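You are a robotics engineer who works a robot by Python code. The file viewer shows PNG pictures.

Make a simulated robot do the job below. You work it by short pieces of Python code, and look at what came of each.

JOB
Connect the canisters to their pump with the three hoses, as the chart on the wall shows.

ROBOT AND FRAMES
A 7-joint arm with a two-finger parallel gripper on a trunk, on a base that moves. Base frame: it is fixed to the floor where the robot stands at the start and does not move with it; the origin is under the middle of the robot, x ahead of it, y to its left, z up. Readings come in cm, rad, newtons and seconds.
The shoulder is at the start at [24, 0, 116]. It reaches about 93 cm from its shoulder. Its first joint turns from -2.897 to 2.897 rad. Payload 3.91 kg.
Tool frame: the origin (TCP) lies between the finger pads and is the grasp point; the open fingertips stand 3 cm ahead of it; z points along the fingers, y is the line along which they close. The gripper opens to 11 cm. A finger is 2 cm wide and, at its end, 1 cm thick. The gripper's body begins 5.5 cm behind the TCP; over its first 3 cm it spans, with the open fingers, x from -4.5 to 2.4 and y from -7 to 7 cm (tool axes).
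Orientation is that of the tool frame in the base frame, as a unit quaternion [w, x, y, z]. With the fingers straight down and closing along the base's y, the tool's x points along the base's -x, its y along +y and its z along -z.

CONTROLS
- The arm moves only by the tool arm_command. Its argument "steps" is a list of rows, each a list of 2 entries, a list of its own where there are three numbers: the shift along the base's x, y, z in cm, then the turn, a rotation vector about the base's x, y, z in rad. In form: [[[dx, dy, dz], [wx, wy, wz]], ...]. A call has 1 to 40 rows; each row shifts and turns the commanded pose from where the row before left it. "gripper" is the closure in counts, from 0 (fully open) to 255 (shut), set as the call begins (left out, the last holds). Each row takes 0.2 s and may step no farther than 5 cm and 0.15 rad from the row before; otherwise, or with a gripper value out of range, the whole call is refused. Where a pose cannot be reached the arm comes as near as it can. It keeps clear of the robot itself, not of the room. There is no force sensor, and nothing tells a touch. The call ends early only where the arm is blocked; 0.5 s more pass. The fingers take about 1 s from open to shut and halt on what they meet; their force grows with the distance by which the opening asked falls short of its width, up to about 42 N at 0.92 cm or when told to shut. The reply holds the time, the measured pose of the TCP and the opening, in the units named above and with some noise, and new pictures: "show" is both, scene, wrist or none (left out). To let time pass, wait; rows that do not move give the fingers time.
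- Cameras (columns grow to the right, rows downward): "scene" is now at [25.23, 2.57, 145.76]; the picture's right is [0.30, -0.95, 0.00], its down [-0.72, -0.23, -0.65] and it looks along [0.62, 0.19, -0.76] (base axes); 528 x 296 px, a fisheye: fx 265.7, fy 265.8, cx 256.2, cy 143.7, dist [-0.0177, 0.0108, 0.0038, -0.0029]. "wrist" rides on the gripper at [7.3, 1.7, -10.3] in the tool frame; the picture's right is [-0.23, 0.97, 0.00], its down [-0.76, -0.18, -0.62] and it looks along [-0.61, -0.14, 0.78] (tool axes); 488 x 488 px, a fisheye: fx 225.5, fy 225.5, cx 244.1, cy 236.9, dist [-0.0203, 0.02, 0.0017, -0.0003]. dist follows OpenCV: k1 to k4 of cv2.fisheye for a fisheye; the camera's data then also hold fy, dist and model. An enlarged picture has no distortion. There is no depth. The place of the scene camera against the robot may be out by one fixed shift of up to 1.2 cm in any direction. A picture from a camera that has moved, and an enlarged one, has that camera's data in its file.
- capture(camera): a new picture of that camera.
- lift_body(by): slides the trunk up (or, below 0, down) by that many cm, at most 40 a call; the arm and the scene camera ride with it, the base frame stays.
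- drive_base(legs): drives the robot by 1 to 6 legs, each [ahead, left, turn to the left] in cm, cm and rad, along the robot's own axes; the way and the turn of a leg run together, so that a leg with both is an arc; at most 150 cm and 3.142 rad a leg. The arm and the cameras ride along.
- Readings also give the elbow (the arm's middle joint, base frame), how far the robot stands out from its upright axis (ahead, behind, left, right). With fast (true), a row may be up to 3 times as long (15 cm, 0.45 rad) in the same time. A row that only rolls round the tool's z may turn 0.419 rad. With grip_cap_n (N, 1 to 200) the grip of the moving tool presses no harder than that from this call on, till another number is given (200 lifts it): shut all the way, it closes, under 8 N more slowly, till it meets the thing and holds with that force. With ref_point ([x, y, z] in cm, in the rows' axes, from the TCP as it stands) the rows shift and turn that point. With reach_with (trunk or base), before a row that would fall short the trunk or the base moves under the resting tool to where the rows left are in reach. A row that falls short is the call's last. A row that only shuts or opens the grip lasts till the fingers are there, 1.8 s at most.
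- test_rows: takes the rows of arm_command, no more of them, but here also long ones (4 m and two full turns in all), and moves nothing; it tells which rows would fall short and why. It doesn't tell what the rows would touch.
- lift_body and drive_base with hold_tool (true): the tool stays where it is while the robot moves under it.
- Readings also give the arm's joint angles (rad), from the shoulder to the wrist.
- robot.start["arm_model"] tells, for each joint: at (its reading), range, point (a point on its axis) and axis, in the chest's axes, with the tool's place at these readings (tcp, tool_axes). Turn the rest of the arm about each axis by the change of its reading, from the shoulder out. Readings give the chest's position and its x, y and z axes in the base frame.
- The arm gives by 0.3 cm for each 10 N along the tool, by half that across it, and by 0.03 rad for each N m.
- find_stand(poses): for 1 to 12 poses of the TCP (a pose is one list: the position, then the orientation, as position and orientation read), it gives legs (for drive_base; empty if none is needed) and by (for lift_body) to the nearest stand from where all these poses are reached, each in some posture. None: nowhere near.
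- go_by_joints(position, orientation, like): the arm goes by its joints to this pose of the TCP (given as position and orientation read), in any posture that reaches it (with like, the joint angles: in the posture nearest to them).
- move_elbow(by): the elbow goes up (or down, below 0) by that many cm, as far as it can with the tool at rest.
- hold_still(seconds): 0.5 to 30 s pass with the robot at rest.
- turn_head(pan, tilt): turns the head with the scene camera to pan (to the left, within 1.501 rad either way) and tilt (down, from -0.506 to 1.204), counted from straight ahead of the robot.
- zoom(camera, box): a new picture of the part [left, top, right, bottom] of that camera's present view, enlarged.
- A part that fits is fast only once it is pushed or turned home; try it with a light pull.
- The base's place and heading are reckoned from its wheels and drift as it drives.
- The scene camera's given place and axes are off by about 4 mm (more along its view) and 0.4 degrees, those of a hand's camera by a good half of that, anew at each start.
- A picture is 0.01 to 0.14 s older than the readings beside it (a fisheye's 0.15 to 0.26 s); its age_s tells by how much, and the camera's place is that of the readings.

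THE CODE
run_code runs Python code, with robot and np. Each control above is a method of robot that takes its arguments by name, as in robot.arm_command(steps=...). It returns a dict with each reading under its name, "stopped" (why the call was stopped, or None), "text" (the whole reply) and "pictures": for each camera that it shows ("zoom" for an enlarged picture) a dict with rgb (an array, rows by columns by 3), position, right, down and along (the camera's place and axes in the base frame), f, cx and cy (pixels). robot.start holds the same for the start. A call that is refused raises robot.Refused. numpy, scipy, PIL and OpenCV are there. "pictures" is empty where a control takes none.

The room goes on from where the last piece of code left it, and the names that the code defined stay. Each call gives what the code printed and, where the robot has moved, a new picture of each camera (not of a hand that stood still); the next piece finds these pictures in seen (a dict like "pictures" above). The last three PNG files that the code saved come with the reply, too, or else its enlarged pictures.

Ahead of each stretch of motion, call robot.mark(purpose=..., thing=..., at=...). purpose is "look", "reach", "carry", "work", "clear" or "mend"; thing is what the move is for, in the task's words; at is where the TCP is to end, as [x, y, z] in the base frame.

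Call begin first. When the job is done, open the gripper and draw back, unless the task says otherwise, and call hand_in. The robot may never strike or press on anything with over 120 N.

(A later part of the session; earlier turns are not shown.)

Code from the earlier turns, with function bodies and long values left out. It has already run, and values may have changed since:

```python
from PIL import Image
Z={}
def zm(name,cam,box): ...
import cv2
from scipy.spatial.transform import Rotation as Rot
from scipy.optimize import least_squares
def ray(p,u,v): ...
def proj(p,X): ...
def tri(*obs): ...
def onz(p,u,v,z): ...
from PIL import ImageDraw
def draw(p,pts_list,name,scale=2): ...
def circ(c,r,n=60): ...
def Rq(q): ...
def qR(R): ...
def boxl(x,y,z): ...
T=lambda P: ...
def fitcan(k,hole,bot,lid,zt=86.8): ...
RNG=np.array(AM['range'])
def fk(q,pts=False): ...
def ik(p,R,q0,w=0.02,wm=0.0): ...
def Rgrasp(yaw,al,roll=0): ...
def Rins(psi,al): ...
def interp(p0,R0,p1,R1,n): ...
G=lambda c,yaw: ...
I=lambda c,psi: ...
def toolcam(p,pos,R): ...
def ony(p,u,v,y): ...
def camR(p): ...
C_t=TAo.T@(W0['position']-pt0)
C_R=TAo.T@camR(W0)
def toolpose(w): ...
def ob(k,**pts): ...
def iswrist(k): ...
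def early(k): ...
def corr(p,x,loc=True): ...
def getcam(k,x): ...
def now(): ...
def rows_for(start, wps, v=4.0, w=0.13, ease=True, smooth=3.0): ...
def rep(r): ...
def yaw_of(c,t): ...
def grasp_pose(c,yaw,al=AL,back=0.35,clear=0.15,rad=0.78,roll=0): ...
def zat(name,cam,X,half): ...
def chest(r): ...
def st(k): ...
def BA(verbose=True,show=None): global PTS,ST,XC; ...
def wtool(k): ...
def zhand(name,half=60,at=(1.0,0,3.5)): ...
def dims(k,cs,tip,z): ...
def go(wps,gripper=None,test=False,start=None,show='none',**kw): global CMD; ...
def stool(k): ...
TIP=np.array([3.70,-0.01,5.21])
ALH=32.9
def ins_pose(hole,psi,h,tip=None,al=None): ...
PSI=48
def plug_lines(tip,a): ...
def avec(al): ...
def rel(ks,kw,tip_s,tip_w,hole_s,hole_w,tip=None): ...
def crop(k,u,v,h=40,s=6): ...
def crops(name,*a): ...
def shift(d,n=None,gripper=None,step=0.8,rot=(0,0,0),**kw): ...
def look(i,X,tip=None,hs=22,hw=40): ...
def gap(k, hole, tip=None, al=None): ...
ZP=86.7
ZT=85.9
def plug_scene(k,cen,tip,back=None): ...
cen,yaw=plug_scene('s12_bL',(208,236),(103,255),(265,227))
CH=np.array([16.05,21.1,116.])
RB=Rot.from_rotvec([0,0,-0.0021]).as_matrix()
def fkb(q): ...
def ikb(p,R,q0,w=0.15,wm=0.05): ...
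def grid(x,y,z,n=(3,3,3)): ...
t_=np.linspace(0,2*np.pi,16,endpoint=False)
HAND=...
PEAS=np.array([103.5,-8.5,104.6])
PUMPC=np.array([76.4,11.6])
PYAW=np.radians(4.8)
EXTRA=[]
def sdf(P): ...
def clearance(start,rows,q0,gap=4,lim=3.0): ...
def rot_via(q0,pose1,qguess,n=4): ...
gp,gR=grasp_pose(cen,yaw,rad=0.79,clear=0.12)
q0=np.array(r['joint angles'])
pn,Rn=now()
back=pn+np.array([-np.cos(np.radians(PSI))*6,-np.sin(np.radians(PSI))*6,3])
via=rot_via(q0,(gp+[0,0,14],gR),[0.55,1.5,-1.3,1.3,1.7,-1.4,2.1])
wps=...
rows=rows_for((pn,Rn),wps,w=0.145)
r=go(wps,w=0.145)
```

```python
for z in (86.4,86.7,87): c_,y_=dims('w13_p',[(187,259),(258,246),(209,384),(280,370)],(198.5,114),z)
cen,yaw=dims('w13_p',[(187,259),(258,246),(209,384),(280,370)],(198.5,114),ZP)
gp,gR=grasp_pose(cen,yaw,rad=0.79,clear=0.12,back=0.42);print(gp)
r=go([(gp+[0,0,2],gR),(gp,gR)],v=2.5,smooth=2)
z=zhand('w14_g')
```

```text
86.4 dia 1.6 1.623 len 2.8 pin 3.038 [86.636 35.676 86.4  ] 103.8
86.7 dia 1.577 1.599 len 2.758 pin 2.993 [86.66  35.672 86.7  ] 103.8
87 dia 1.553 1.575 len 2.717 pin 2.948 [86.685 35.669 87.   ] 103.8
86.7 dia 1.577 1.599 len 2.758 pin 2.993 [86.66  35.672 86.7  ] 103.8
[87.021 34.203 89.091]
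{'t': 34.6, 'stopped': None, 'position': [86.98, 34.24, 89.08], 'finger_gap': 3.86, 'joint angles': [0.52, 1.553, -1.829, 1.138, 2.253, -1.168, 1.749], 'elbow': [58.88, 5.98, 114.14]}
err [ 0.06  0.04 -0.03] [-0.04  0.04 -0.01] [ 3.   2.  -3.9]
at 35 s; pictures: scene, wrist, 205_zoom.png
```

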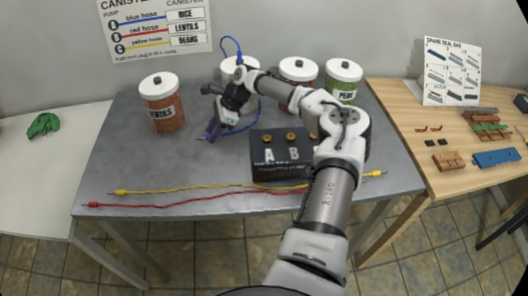

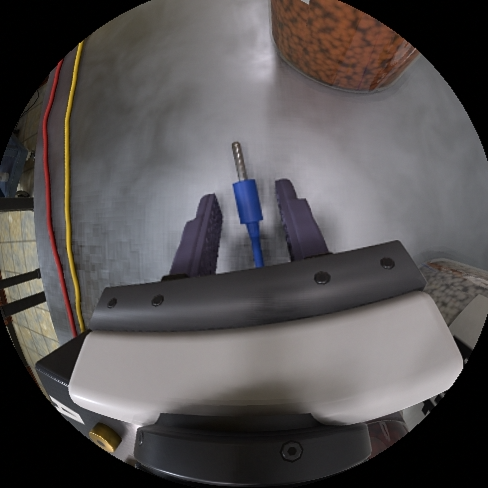

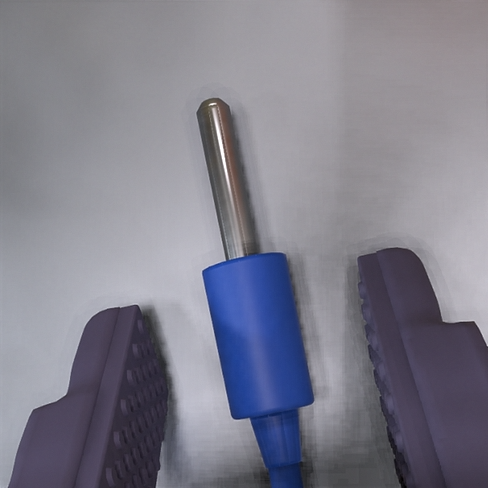

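```python
from scipy.ndimage import map_coordinates, gaussian_filter
def colscore(rgb,col):
    f=rgb.astype(float);R_,G_,B_=f[...,0],f[...,1],f[...,2];s=f.sum(2)+30
    return {'blue':(B_-R_)/s,'red':(R_-np.maximum(G_,B_))/s,'yellow':(np.minimum(R_,G_)-B_)/s}[col]
def outline(c,cen,a,r=0.79,L=2.8,n=120):
    u=np.cross(a,[0,1,0.]);u/=np.linalg.norm(u);v=np.cross(a,u);t=np.linspace(0,2*np.pi,n,endpoint=False)[:,None]
    ring=lambda s,rr:cen+a*s+rr*(np.cos(t)*u+np.sin(t)*v)
    P=proj(c,np.r_[ring(L/2,r-.04),ring(L/2-.04,r),ring(-L/2+.04,r),ring(-L/2,r-.04)]).astype(np.float32)
    return cv2.convexHull(P)[:,0].astype(float)
def sd_poly(H,Q):
    E=np.roll(H,-1,0)-H;N=np.stack([E[:,1],-E[:,0]],1);N/=np.linalg.norm(N,axis=1)[:,None]+1e-12
    N*=np.sign(np.median(((H-H.mean(0))*N).sum(1)));return ((Q[:,None]-H[None])*N[None]).sum(2).max(1)
def fit_body(k,col,cen0,al,name='b.png',sides=True):
    c=wtool(k);S=gaussian_filter(colscore(Z[k]['rgb'],col),0.6);cen=np.array(cen0,float);yw=0.
    A=lambda yw:avec(al)*np.cos(yw)+np.array([0,np.sin(yw),0])
    for it,span in enumerate((22,8,5)):
        H=outline(c,cen,A(yw));Hc=np.r_[H,H[:1]];s=np.r_[0,np.cumsum(np.linalg.norm(np.diff(Hc,axis=0),axis=1))];ss=np.arange(0,s[-1],3)
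        P=np.stack([np.interp(ss,s,Hc[:,j]) for j in (0,1)],1);T_=np.roll(P,-1,0)-np.roll(P,1,0);N=np.stack([T_[:,1],-T_[:,0]],1);N/=np.linalg.norm(N,axis=1)[:,None];N*=np.sign(((P-P.mean(0))*N).sum(1))[:,None]
        Q=[];ts=np.arange(-span,span+.1,.25)
        for p,n in zip(P,N):
            X=p+ts[:,None]*n;v=map_coordinates(S,[X[:,1],X[:,0]],order=1);hi,lo=np.median(v[:8]),np.median(v[-8:])
            if hi-lo<0.08:continue
            g=-np.gradient(v);i=g.argmax();w=np.clip(g[max(0,i-6):i+7],0,None)**2;Q.append((X[max(0,i-6):i+7]*w[:,None]).sum(0)/w.sum())
        Q=np.array(Q)
        s=least_squares(lambda x:sd_poly(outline(c,x[:3],A(x[3])),Q),np.r_[cen,yw],loss='cauchy',f_scale=0.7,diff_step=None,x_scale=[1,1,1,.3],jac=lambda x:np.stack([(sd_poly(outline(c,(x+e)[:3],A((x+e)[3])),Q)-sd_poly(outline(c,(x-e)[:3],A((x-e)[3])),Q))/.01 for e in np.eye(4)*.005],1));cen,yw=s.x[:3],s.x[3]
    tip=cen+A(yw)*4.4;print(k,'centre',cen.round(3),'yaw',np.degrees(yw).round(2),'tip',tip.round(3),'n',len(Q),'mad',np.median(abs(s.fun)).round(2))
    if name:draw(c,[(l,'lime') for l in plug_lines(tip,A(yw))],name)
    return cen,A(yw),tip
C0=TIP-4.4*avec(ALH);print(C0)
fit_body('w3_g','blue',C0,33,None);fit_body('w6_g','blue',C0,33,None);fit_body('w7_p','blue',C0,33,None);o=fit_body('w14_g','blue',C0,33)
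```

```text
[ 0.006 -0.01   2.82 ]
w3_g centre [-0.042 -0.044  2.79 ] yaw -0.08 tip [ 3.648 -0.05   5.187] n 144 mad 0.15
w6_g centre [-0.03  -0.02   2.945] yaw -0.79 tip [ 3.66  -0.081  5.342] n 104 mad 0.3
w7_p centre [0.046 0.01  2.771] yaw -0.44 tip [ 3.736 -0.024  5.167] n 97 mad 0.41
w14_g centre [-0.205 -0.028  3.021] yaw -0.61 tip [ 3.485 -0.075  5.417] n 142 mad 0.1
at 35 s; pictures: b.png
```

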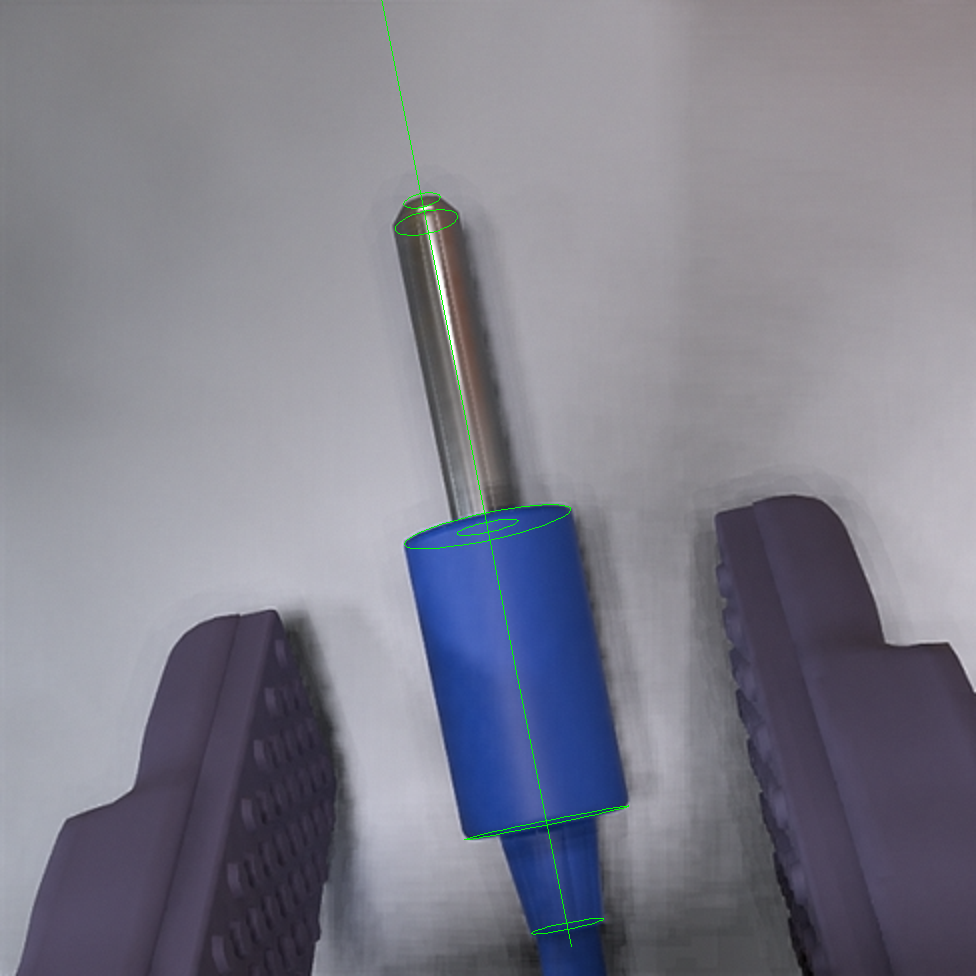

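```python
p,R=now();d=R@(o[0]-np.array([0.0,-0.03,2.82]));print(d)
r=shift(d,n=1)
r=robot.arm_command(steps=[[[0,0,0],[0,0,0]]],gripper=255);rep(r)
z=zhand('w15_g');o=fit_body('w15_g','blue',C0,33)
```

```text
[ 0.016 -0.06  -0.28 ]
{'t': 34.9, 'stopped': None, 'position': [86.97, 34.23, 89.08], 'finger_gap': 3.86, 'joint angles': [0.52, 1.552, -1.827, 1.138, 2.251, -1.168, 1.747], 'elbow': [58.88, 5.98, 114.14]}
{'t': 36.1, 'stopped': None, 'position': [86.82, 33.98, 89.05], 'finger_gap': 1.44, 'joint angles': [0.524, 1.55, -1.827, 1.14, 2.253, -1.171, 1.745], 'elbow': [58.59, 5.97, 114.42]}
w15_g centre [ 0.042 -0.005  2.819] yaw -0.95 tip [ 3.732 -0.078  5.215] n 109 mad 0.32
at 36 s; pictures: scene, wrist, b.png
```

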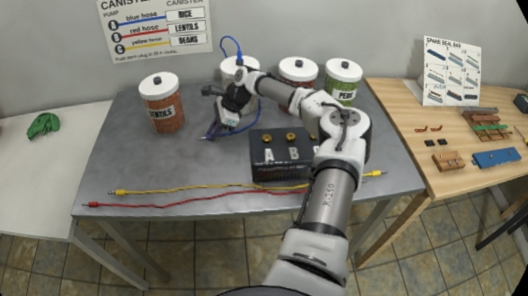

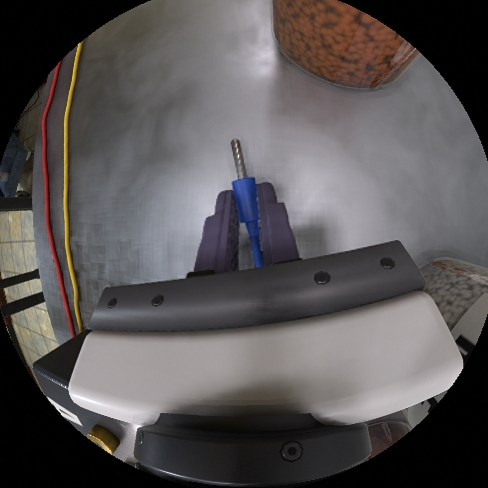

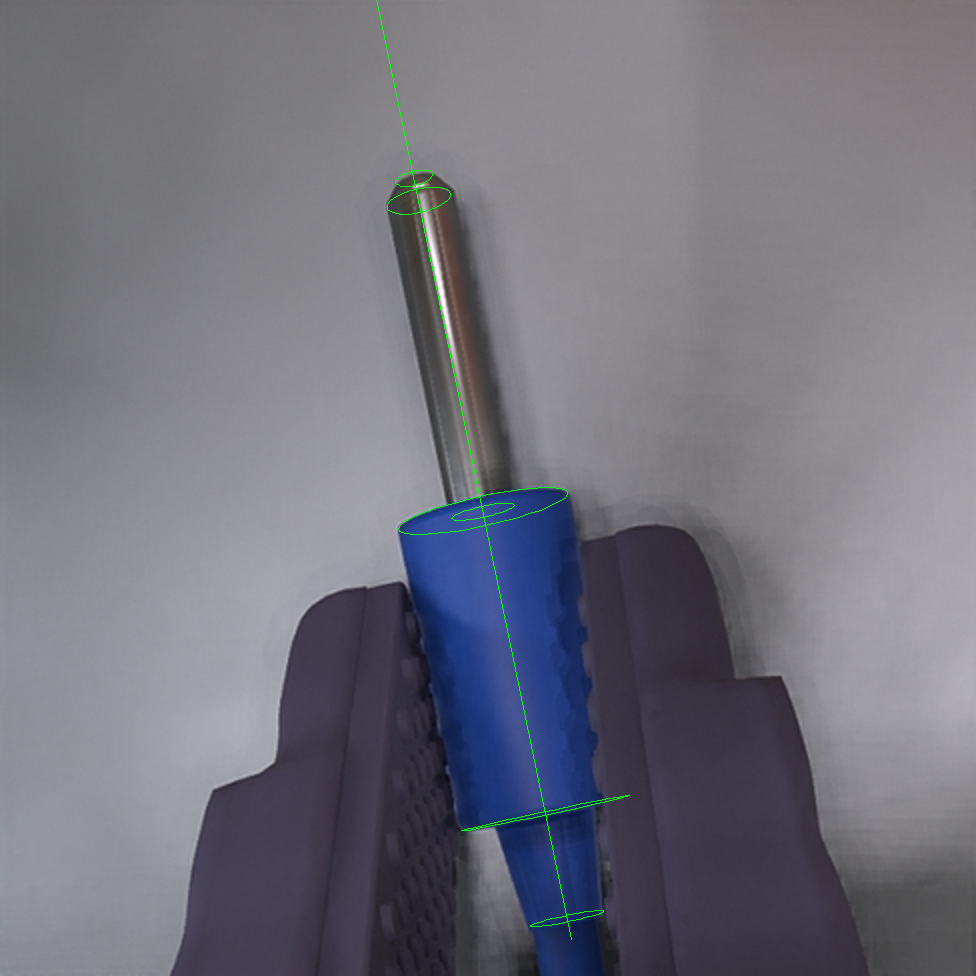

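```python
TIP=np.array([3.72,-0.05,5.21]);ALH=33;PSI=45
pp,Rp=ins_pose(PTS['A'],PSI,0.7);print(pp)
q0=np.array(r['joint angles']);pn,Rn=now()
via=rot_via(q0,(pp+[0,0,5],Rp),[1.4,1.3,-1.5,2.1,1.5,-1.0,-0.2])
for v in via:print(v[0],v[1][:,0],v[1][:,2])
wps=[(pn+[0,0,5],Rn),(np.array([85,31,102.]),via[0][1]),(np.array([82,26,106.]),via[1][1]),(np.array([79,21,107.]),via[2][1]),(pp+[0,0,4],Rp),(pp,Rp)]
rows=rows_for((pn,Rn),wps,w=0.145);clearance((pn,Rn),rows,q0,gap=1.5,lim=4);print(robot.test_rows(steps=rows)['text'])
```

```text
[ 75.977  16.657 102.292]
goal q [ 1.43  1.28 -1.33  2.12  1.6  -0.94 -0.18] 0.0
[84.515 29.828 90.402] [-0.689  0.571  0.446] [-0.032  0.591 -0.806]
[82.337 25.762 94.354] [-0.967  0.251  0.038] [ 0.135  0.637 -0.759]
[ 79.786  21.313 100.235] [-0.858 -0.062 -0.509] [ 0.355  0.645 -0.676]
23 {('body', 'rice'): (3.1, 0), ('body', 'pump'): (3.8, 0), ('wrist', 'rice'): (3.4, 0), ('fing', 'table'): (0.8, 0), ('fore', 'rice'): (3.4, 0)}
q end [ 1.45  1.14 -1.39  2.12  1.49 -0.96 -0.24] elbow [ 33. -11. 102.] min marg [1.41 0.57 0.76 0.44 0.63 0.75 1.22]
every row is in reach
at 36 s; pictures: scene, wrist
```

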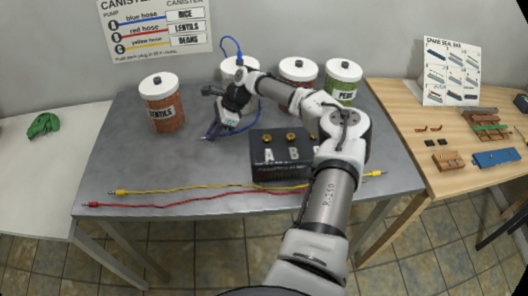

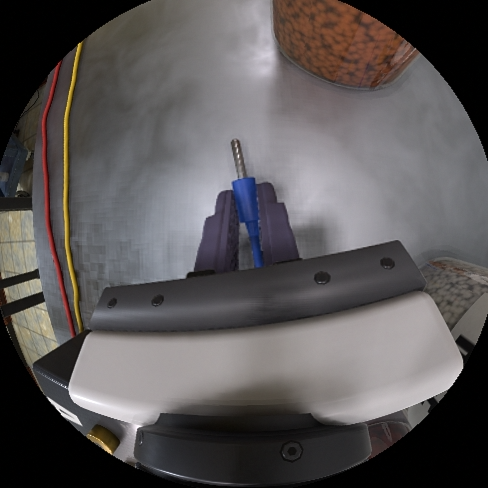

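```python
robot.mark(purpose='carry',thing='blue hose, plug to pump socket A',at=(pp+[0,0,-3.7]).round(1).tolist())
r=go(wps,w=0.145)
look(16,PTS['A'])
```

```text
{'t': 41.3, 'stopped': None, 'position': [76.21, 16.6, 102.02], 'finger_gap': 1.43, 'joint angles': [1.468, 1.304, -1.496, 2.112, 1.587, -0.785, -0.243], 'elbow': [32.88, -13.26, 106.54]}
err [ 0.32 -0.11 -0.25] [ 0.23 -0.06 -0.27] [ 8.4 -2.8  1.2]
model tip px [267.181 267.093] [253.77  274.727] tip [78.01 18.22 96.11] hole px [265.251 283.16 ] [264.887 228.543]
at 41 s; pictures: scene, wrist, 223_zoom.png, 226_zoom.png
```

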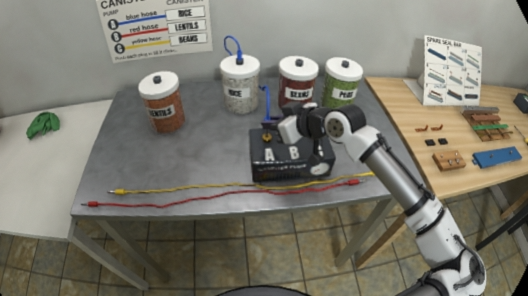

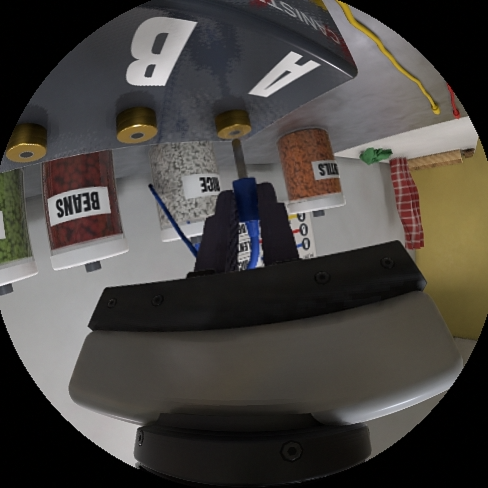

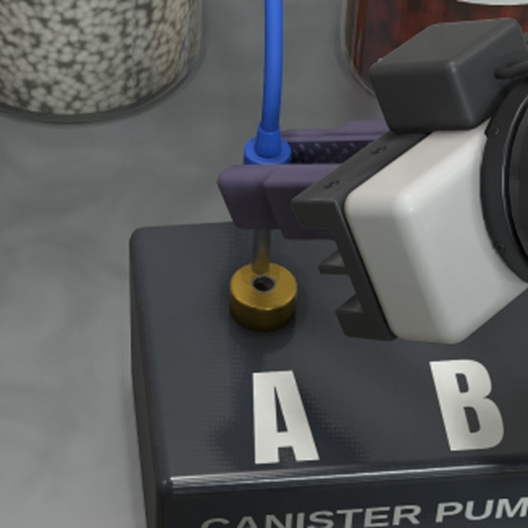

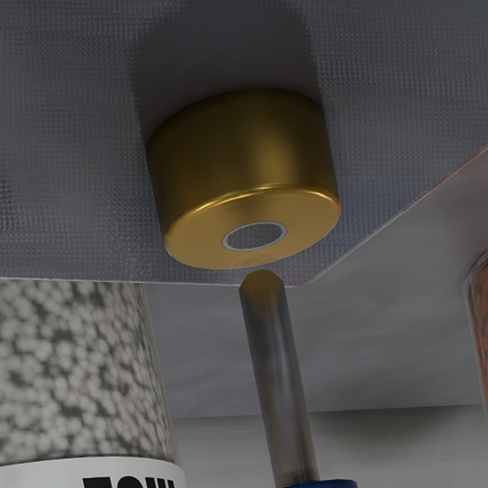

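```python
def crop(k,u,v,h=40,s=6,gain=1.0):
    a=np.clip(255*(Z[k]['rgb']/255.)**(1/gain),0,255).astype(np.uint8)
    im=Image.fromarray(a).crop((int(u-h),int(v-h),int(u+h),int(v+h))).resize((2*h*s,2*h*s),Image.BICUBIC);d=ImageDraw.Draw(im)
    for x in range(int(u-h),int(u+h)):
        if x%10==0:X=(x-int(u-h)+.5)*s;d.line([X,0,X,8],fill='white');d.text((X-8,10),str(x),fill='cyan')
    for y in range(int(v-h),int(v+h)):
        if y%10==0:Y=(y-int(v-h)+.5)*s;d.line([0,Y,8,Y],fill='white');d.text((10,Y-5),str(y),fill='cyan')
    return im
crops('c.png',('s16_h',264,265,40,6,1.5),('w16_g',258,270,60,4,1.5))
```

```text
at 41 s; pictures: c.png
```

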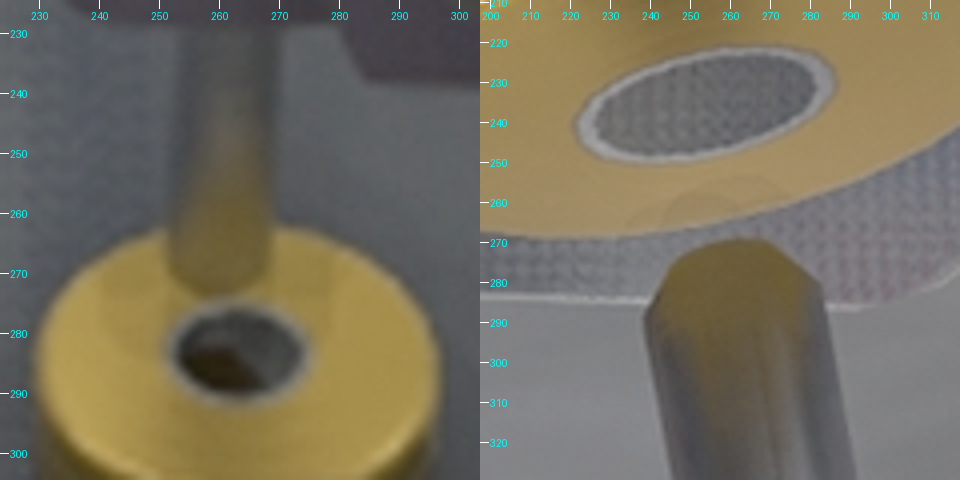

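```python
d=rel('s16_h','w16_g',(259.6,270.5),(258.8,274),(263.2,283.3),(253.5,236))
z=zhand('w16_p');o=fit_body('w16_p','blue',C0,33)
```

```text
scene shift [ 0.06 -0.22  0.07] hole-tip: full [-0.223 -0.14  -0.408] [0.01, 0.01] bearings [-0.207 -0.137] lateral [-0.151  0.028]
w16_p centre [-0.068 -0.032  3.074] yaw -0.09 tip [ 3.622 -0.039  5.471] n 118 mad 0.34
at 41 s; pictures: b.png
```

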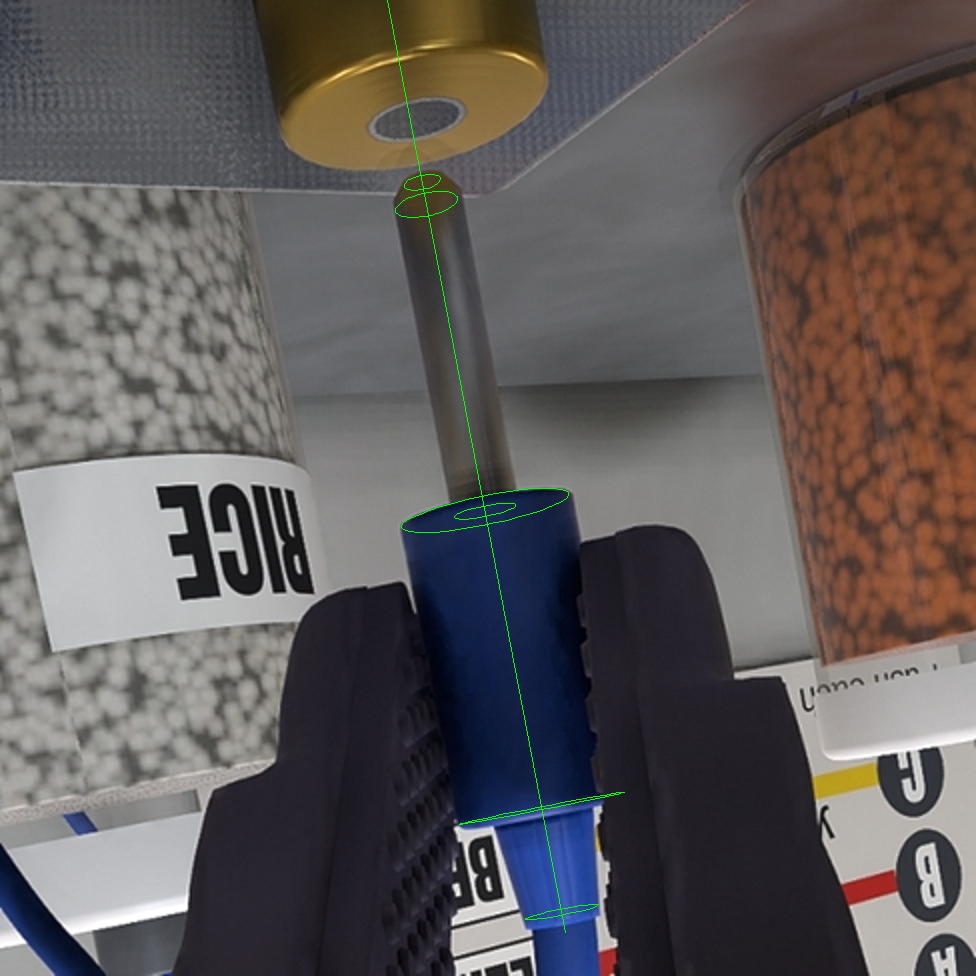

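```python
TIP=np.array([3.72,0.0,5.21])
robot.mark(purpose='work',thing='blue hose, plug into pump socket A',at=(now()[0]+[-.2,-.14,-3.4]).round(1).tolist())
def start_in(d,depth=0.5):
    tot=-d[2]+depth
    rows=[[[d[0]*.7,d[1]*.7,-0.03],[0,0,0]],[[d[0]*.3,d[1]*.3,-0.07],[0,0,0]]];n=int(np.ceil((tot-0.1)/0.25))
    rows+=[[[0,0,-(tot-0.1)/n],[0,0,0]]]*n
    r=robot.arm_command(steps=[[[float(x) for x in a],b] for a,b in rows]);rep(r);return r
r=start_in([-0.215,-0.14,-0.41])
look(17,PTS['A'],tip=TIP-0.5*avec(ALH))
```

```text
{'t': 43.3, 'stopped': None, 'position': [75.97, 16.44, 101.11], 'finger_gap': 1.43, 'joint angles': [1.48, 1.297, -1.524, 2.114, 1.576, -0.771, -0.26], 'elbow': [32.64, -12.93, 106.65]}
model tip px [265.426 267.681] [252.509 274.555] tip [77.7  18.02 95.61] hole px [258.271 267.814] [269.446 276.464]
at 43 s; pictures: scene, wrist, 235_zoom.png, 238_zoom.png
```

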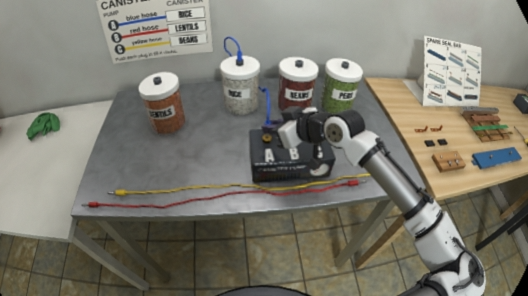

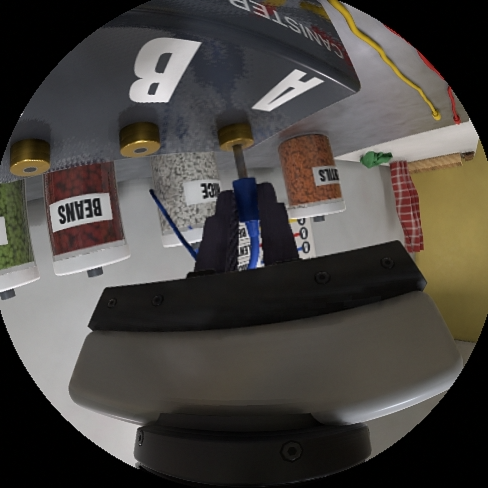

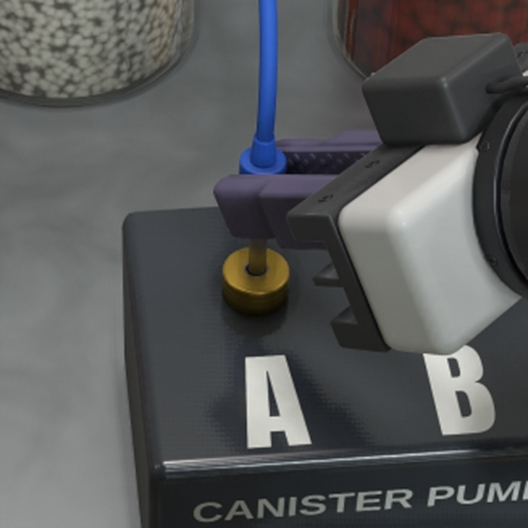

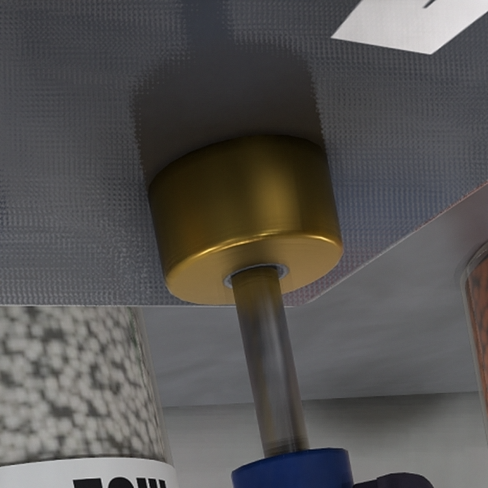

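```python
g=gap('w17_g',(256,277.5));print(g)
def push(g,over=0.72):
    tot=g+over;w=np.array([.8,1,1,1,.9,.7,.5,.3]);w=w/w.sum()*tot
    r=robot.arm_command(steps=[[[0,0,-float(x)],[0,0,0]] for x in w]);rep(r);return r
def seatlook(i,X):
    look(i,X,tip=TIP-3*avec(ALH),hw=45)
    p,R=now();print(p.round(2),(R.T@Rot.from_matrix(R@Rp.T).as_rotvec()*1000).round(1))
    k=f'w{i}_g';Z['tmp']=dict(Z[k]);c=wtool(k);c['rgb']=np.clip(255*(c['rgb']/255.)**(1/1.4),0,255).astype(np.uint8)
    draw(c,[(l,'lime') for l in plug_lines(TIP,avec(ALH))[3:5]],'b.png');Image.fromarray(Z[f's{i}_h']['rgb']).save('a.png')
p,R=now();print(p.round(2),(R.T@Rot.from_matrix(R@Rp.T).as_rotvec()*1000).round(1))
r=push(g[0]);seatlook(18,PTS['A'])
```

```text
(np.float64(2.453729623397861), array([ 0.002, -0.038, -0.003]))
[ 76.03  16.34 101.06] [-2.9 -4.4 -2.8]
{'t': 45.1, 'stopped': None, 'position': [75.82, 16.5, 98.63], 'finger_gap': 1.43, 'joint angles': [1.497, 1.241, -1.574, 2.103, 1.541, -0.745, -0.307], 'elbow': [31.95, -12.61, 104.42]}
model tip px [264.37  266.149] [247.859 262.749] tip [77.68 18.06 95.72] hole px [258.25  268.045] [259.669 255.28 ]
[75.98 16.36 98.63] [ -0.3 -20.6  -4.5]
at 45 s; pictures: scene, wrist, b.png, a.png
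```

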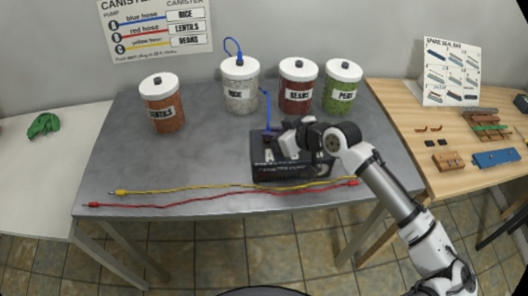

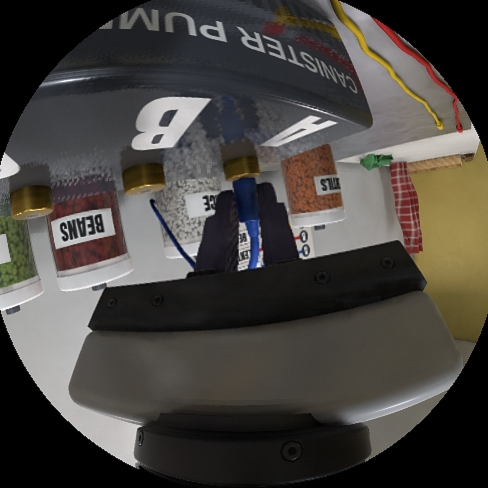

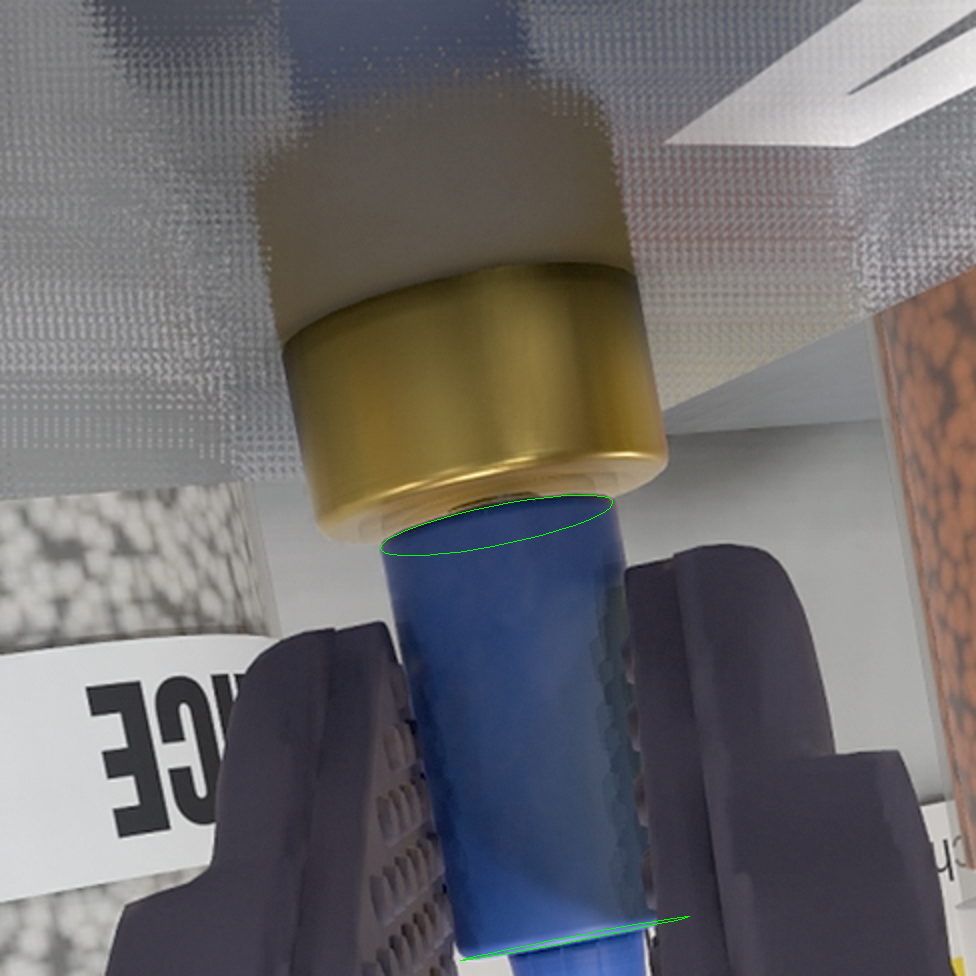

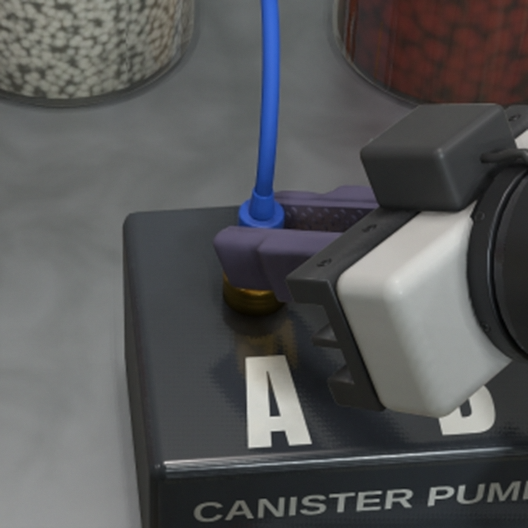

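```python
hv=lambda psi:np.array([np.cos(np.radians(psi)),np.sin(np.radians(psi)),0])
r=shift(hv(PSI)*0.22+[0,0,-0.12],n=3,rot=Rp[:,1]*0.02)
seatlook(19,PTS['A'])
```

```text
{'t': 46.0, 'stopped': None, 'position': [75.86, 16.55, 98.65], 'finger_gap': 1.43, 'joint angles': [1.489, 1.25, -1.571, 2.1, 1.538, -0.754, -0.297], 'elbow': [32.33, -12.67, 104.92]}
model tip px [269.526 269.541] [247.859 262.749] tip [77.76 18.13 95.47] hole px [265.506 268.231] [263.198 272.596]
[76.09 16.46 98.42] [-0.6 -5.1 -7.8]
at 46 s; pictures: scene, wrist, b.png, a.png
```

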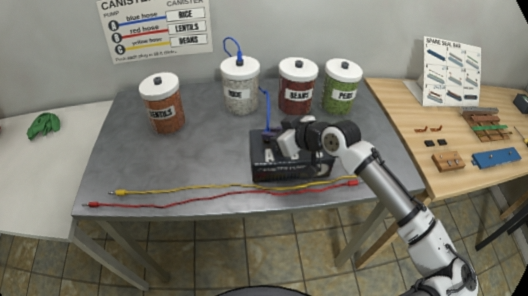

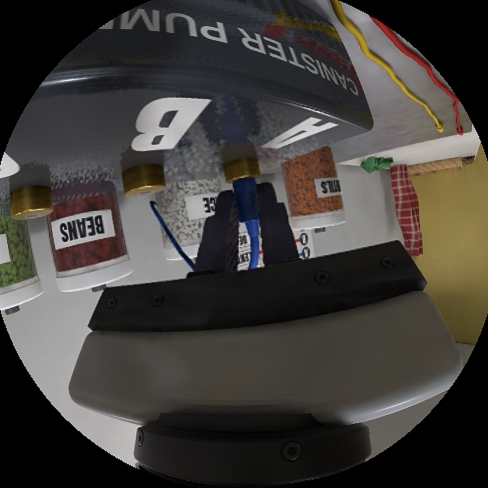

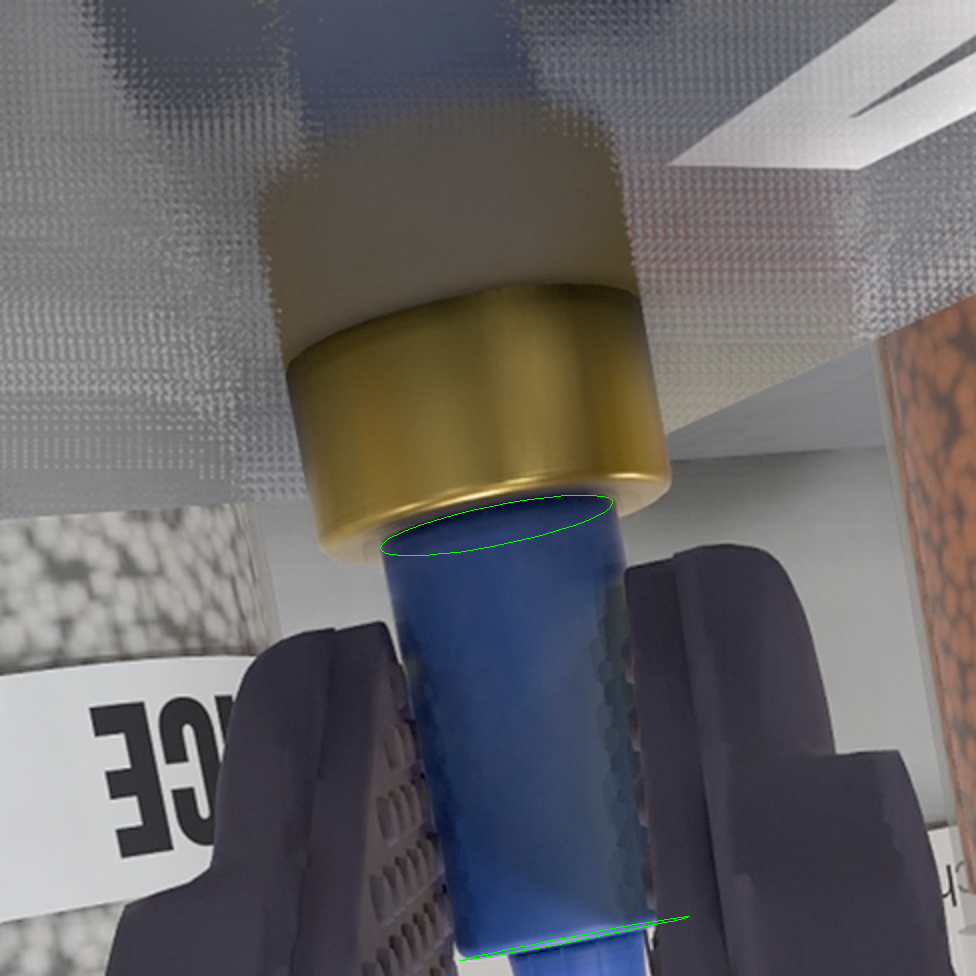

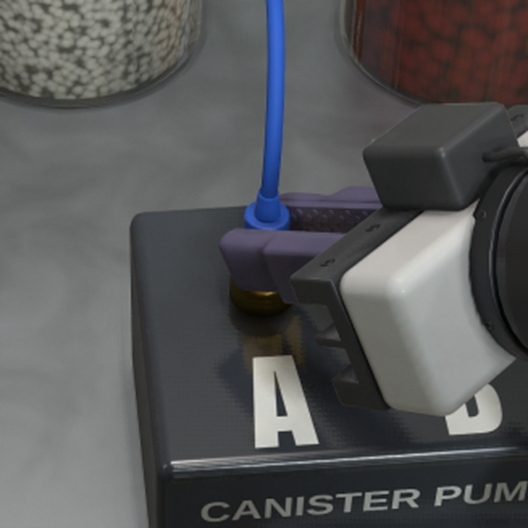

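```python
r=shift(-hv(PSI)*0.26+[0,0,0.84+0.22],n=3,rot=-Rp[:,1]*0.024)
seatlook(20,PTS['A'])
```

```text
{'t': 46.8, 'stopped': None, 'position': [75.91, 16.5, 98.6], 'finger_gap': 1.43, 'joint angles': [1.489, 1.25, -1.564, 2.101, 1.548, -0.764, -0.298], 'elbow': [32.33, -12.67, 104.92]}
model tip px [270.326 267.053] [247.859 262.749] tip [77.64 18.13 95.67] hole px [266.17  267.195] [254.684 260.281]
[76.   16.46 98.62] [-7.6 -1.4 -5.2]
at 47 s; pictures: scene, wrist, b.png, a.png
```

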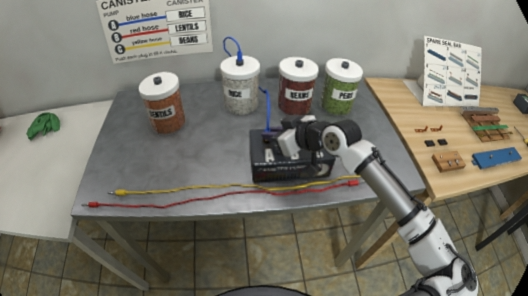

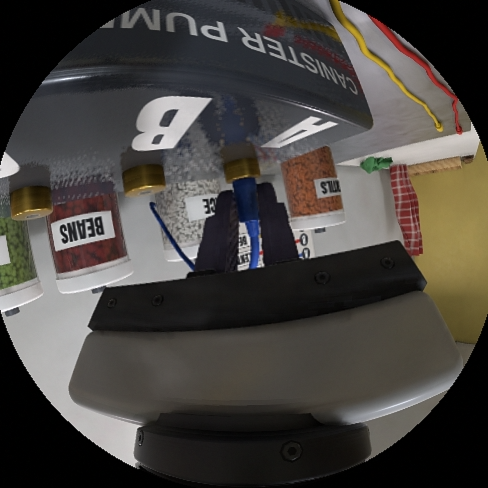

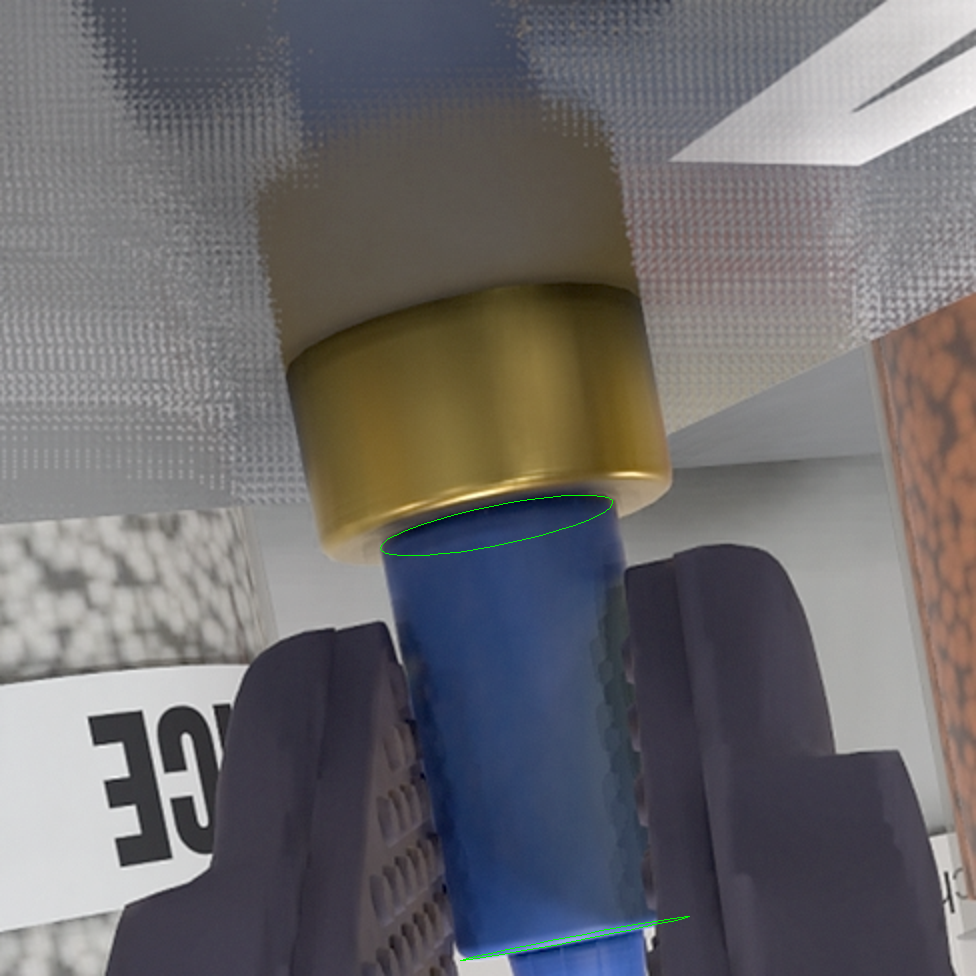

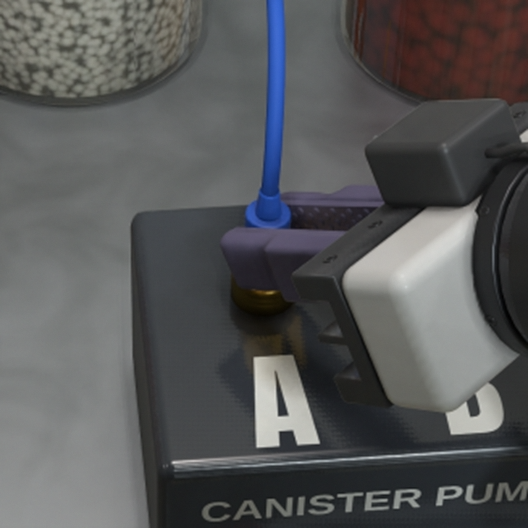

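```python
c=getcam('s_pump',XC);c1=getcam('s1_pump',XC)
for zt in (94.3,94.5):
    print([onz(c,u,v,zt).round(2) for u,v in [(52,106),(503,174),(489,371)]],[onz(c1,u,v,zt).round(2) for u,v in [(2,155),(451,127),(20,360)]])
cr=getcam('s1_R',XC);print('front right top',onz(cr,64,275,94.4),'bottom',onz(cr,30,376,85.9))
cw=getcam('w1_R',XC);print('yellow hose',[onz(cw,u,v,86.17).round(2) for u,v in [(330,266),(370,248),(400,239),(440,235)]])
cw=getcam('w_pump',XC);print([onz(cw,u,v,94.4).round(2) for u,v in [(436,141),(357,326),(45,252)]])
EXTRA=['RICE','A']
yaw=yaw_of('RRc','RRt');print(yaw)
for al in (18,20,22,25):
    gp,gR=grasp_pose(PTS['RRc'],yaw,al=al,rad=0.79,clear=0.12,back=0.42);X=gp+np.array([[-2.4,y,z] for y in np.linspace(-5.6,5.6,30) for z in np.linspace(-11,-5.5,20)])@gR.T
    print(al,gp,sdf(X)['pump'].min().round(2),gR.T@(PTS['RRc']-gp))
```

```text
[array([81.84, 22.91, 94.3 ]), array([83.67,  1.27, 94.3 ]), array([71.4 ,  0.14, 94.3 ])] [array([81.91, 22.9 , 94.3 ]), array([83.91,  1.43, 94.3 ]), array([69.59, 21.99, 94.3 ])]
[array([81.62, 22.83, 94.5 ]), array([83.45,  1.28, 94.5 ]), array([71.22,  0.15, 94.5 ])] [array([81.7 , 22.89, 94.5 ]), array([83.7 ,  1.51, 94.5 ]), array([69.43, 21.98, 94.5 ])]
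front right top [71.141  0.412 94.4  ] bottom [71.424  0.15  85.9  ]
yellow hose [array([71.07, -9.05, 86.17]), array([70.75, -7.3 , 86.17]), array([70.68, -6.07, 86.17]), array([70.88, -4.54, 86.17])]
[array([69.23, 21.43, 94.4 ]), array([81.85, 22.85, 94.4 ]), array([70.94,  0.03, 94.4 ])]
-83.15950620650311
18 [68.375 -5.073 89.201] 0.61 [ 0.399 -0.     2.75 ]
20 [68.366 -4.999 89.2  ] 0.34 [ 0.374 -0.     2.787]
22 [68.365 -4.993 89.195] 0.08 [ 0.284 -0.     2.796]
25 [68.361 -4.96  89.181] -0.2 [ 0.173 -0.     2.808]
at 47 s; pictures: none, as the robot has not moved
```

```python
AL2=20
gp,gR=grasp_pose(PTS['RRc'],yaw,al=AL2,rad=0.79,clear=0.12,back=0.07)
tdir=np.array([np.cos(np.radians(yaw+90)),np.sin(np.radians(yaw+90)),0]);print(tdir)
gp=gp-0.55*tdir
q0=np.array(r['joint angles']);pn,Rn=now()
back=pn-hv(PSI)*5+[0,0,3]
mid=interp(pn,Rn,gp,gR,2)[0][1]
wps=[(back,Rn),(np.array([69,3,104.]),mid),(gp+[0,-0.5,10],gR),(gp+[0,0,4],gR)]
rows=rows_for((pn,Rn),wps,w=0.145);q=clearance((pn,Rn),rows,q0,gap=3.3,lim=4);print(robot.test_rows(steps=rows)['text'])
q=clearance(wps[-1],rows_for(wps[-1],[(gp,gR)]),q,gap=3.3,lim=4)
```

```text
[0.993 0.119 0.   ]
17 {('body', 'pump'): (3.3, 16), ('bump', 'pump'): (3.7, 16), ('fing', 'pump'): (2.1, 0), ('fing', 'sock'): (1.1, 0), ('fing', 'plugA'): (0.8, 0)}
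q end [ 1.41  1.69 -1.75  1.98  1.3  -1.51 -1.1 ] elbow [ 35. -14. 120.] min marg [1.26 0.41 0.82 0.43 1.06 0.47 1.88]
every row is in reach
4 {('body', 'pump'): (1.0, 2), ('bump', 'pump'): (1.6, 3), ('fing', 'pump'): (2.6, 2), ('fing', 'table'): (0.1, 3)}
q end [ 1.4   1.63 -1.81  1.96  1.22 -1.49 -1.08] elbow [ 35. -14. 117.] min marg [1.45 0.48 0.76 0.59 1.58 0.5  1.9 ]
at 47 s; pictures: scene, wrist
```

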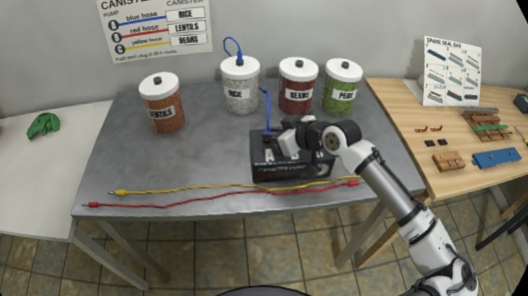

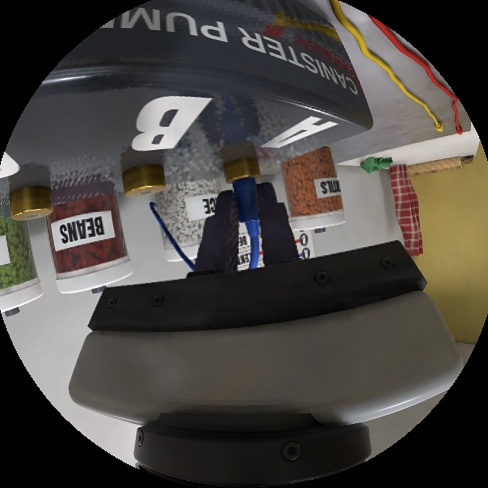

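```python
gp,gR=grasp_pose(PTS['RRc'],yaw,al=AL2,rad=0.79,clear=0.12,back=0.07);gp=gp-0.38*tdir
wps=[(back,Rn),(np.array([69,3,104.]),mid),(gp+[0,-0.5,9],gR),(gp+[0,0,3],gR)]
robot.mark(purpose='clear',thing='blue hose, plug in pump socket A',at=back.round(1).tolist())
r=robot.arm_command(steps=[[[0,0,0],[0,0,0]]],gripper=191);rep(r)
robot.mark(purpose='reach',thing='red hose, right plug',at=gp.round(1).tolist())
r=go(wps,w=0.145)
z=zat('w21_p','wrist',PTS['RRc']+[0,-1,0],55)
p,R=now();o=fit_body('w21_p','red',R.T@(PTS['RRc']-p),AL2);print(p+R@o[0],PTS['RRc'])
z=zat('s21_h','scene',[70,-2,92],35);Image.fromarray(z['rgb']).save('a.png')
```

```text
{'t': 47.9, 'stopped': None, 'position': [75.94, 16.39, 98.9], 'finger_gap': 2.73, 'joint angles': [1.492, 1.262, -1.567, 2.103, 1.552, -0.749, -0.293], 'elbow': [32.45, -12.68, 105.18]}
{'t': 51.6, 'stopped': None, 'position': [67.87, -5.4, 92.37], 'finger_gap': 2.73, 'joint angles': [1.391, 1.749, -1.815, 1.969, 1.328, -1.435, -1.082], 'elbow': [35.75, -13.24, 121.91]}
err [-0.16 -0.06  0.05] [-0.16 -0.01  0.17] [1.8 3.2 2.2]
w21_p centre [-1.164 -0.537  5.677] yaw 0.03 tip [ 2.971 -0.534  7.181] n 135 mad 0.26
[68.491 -6.219 86.515] [68.521 -6.294 86.709]
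at 52 s; pictures: scene, wrist, b.png, a.png
```

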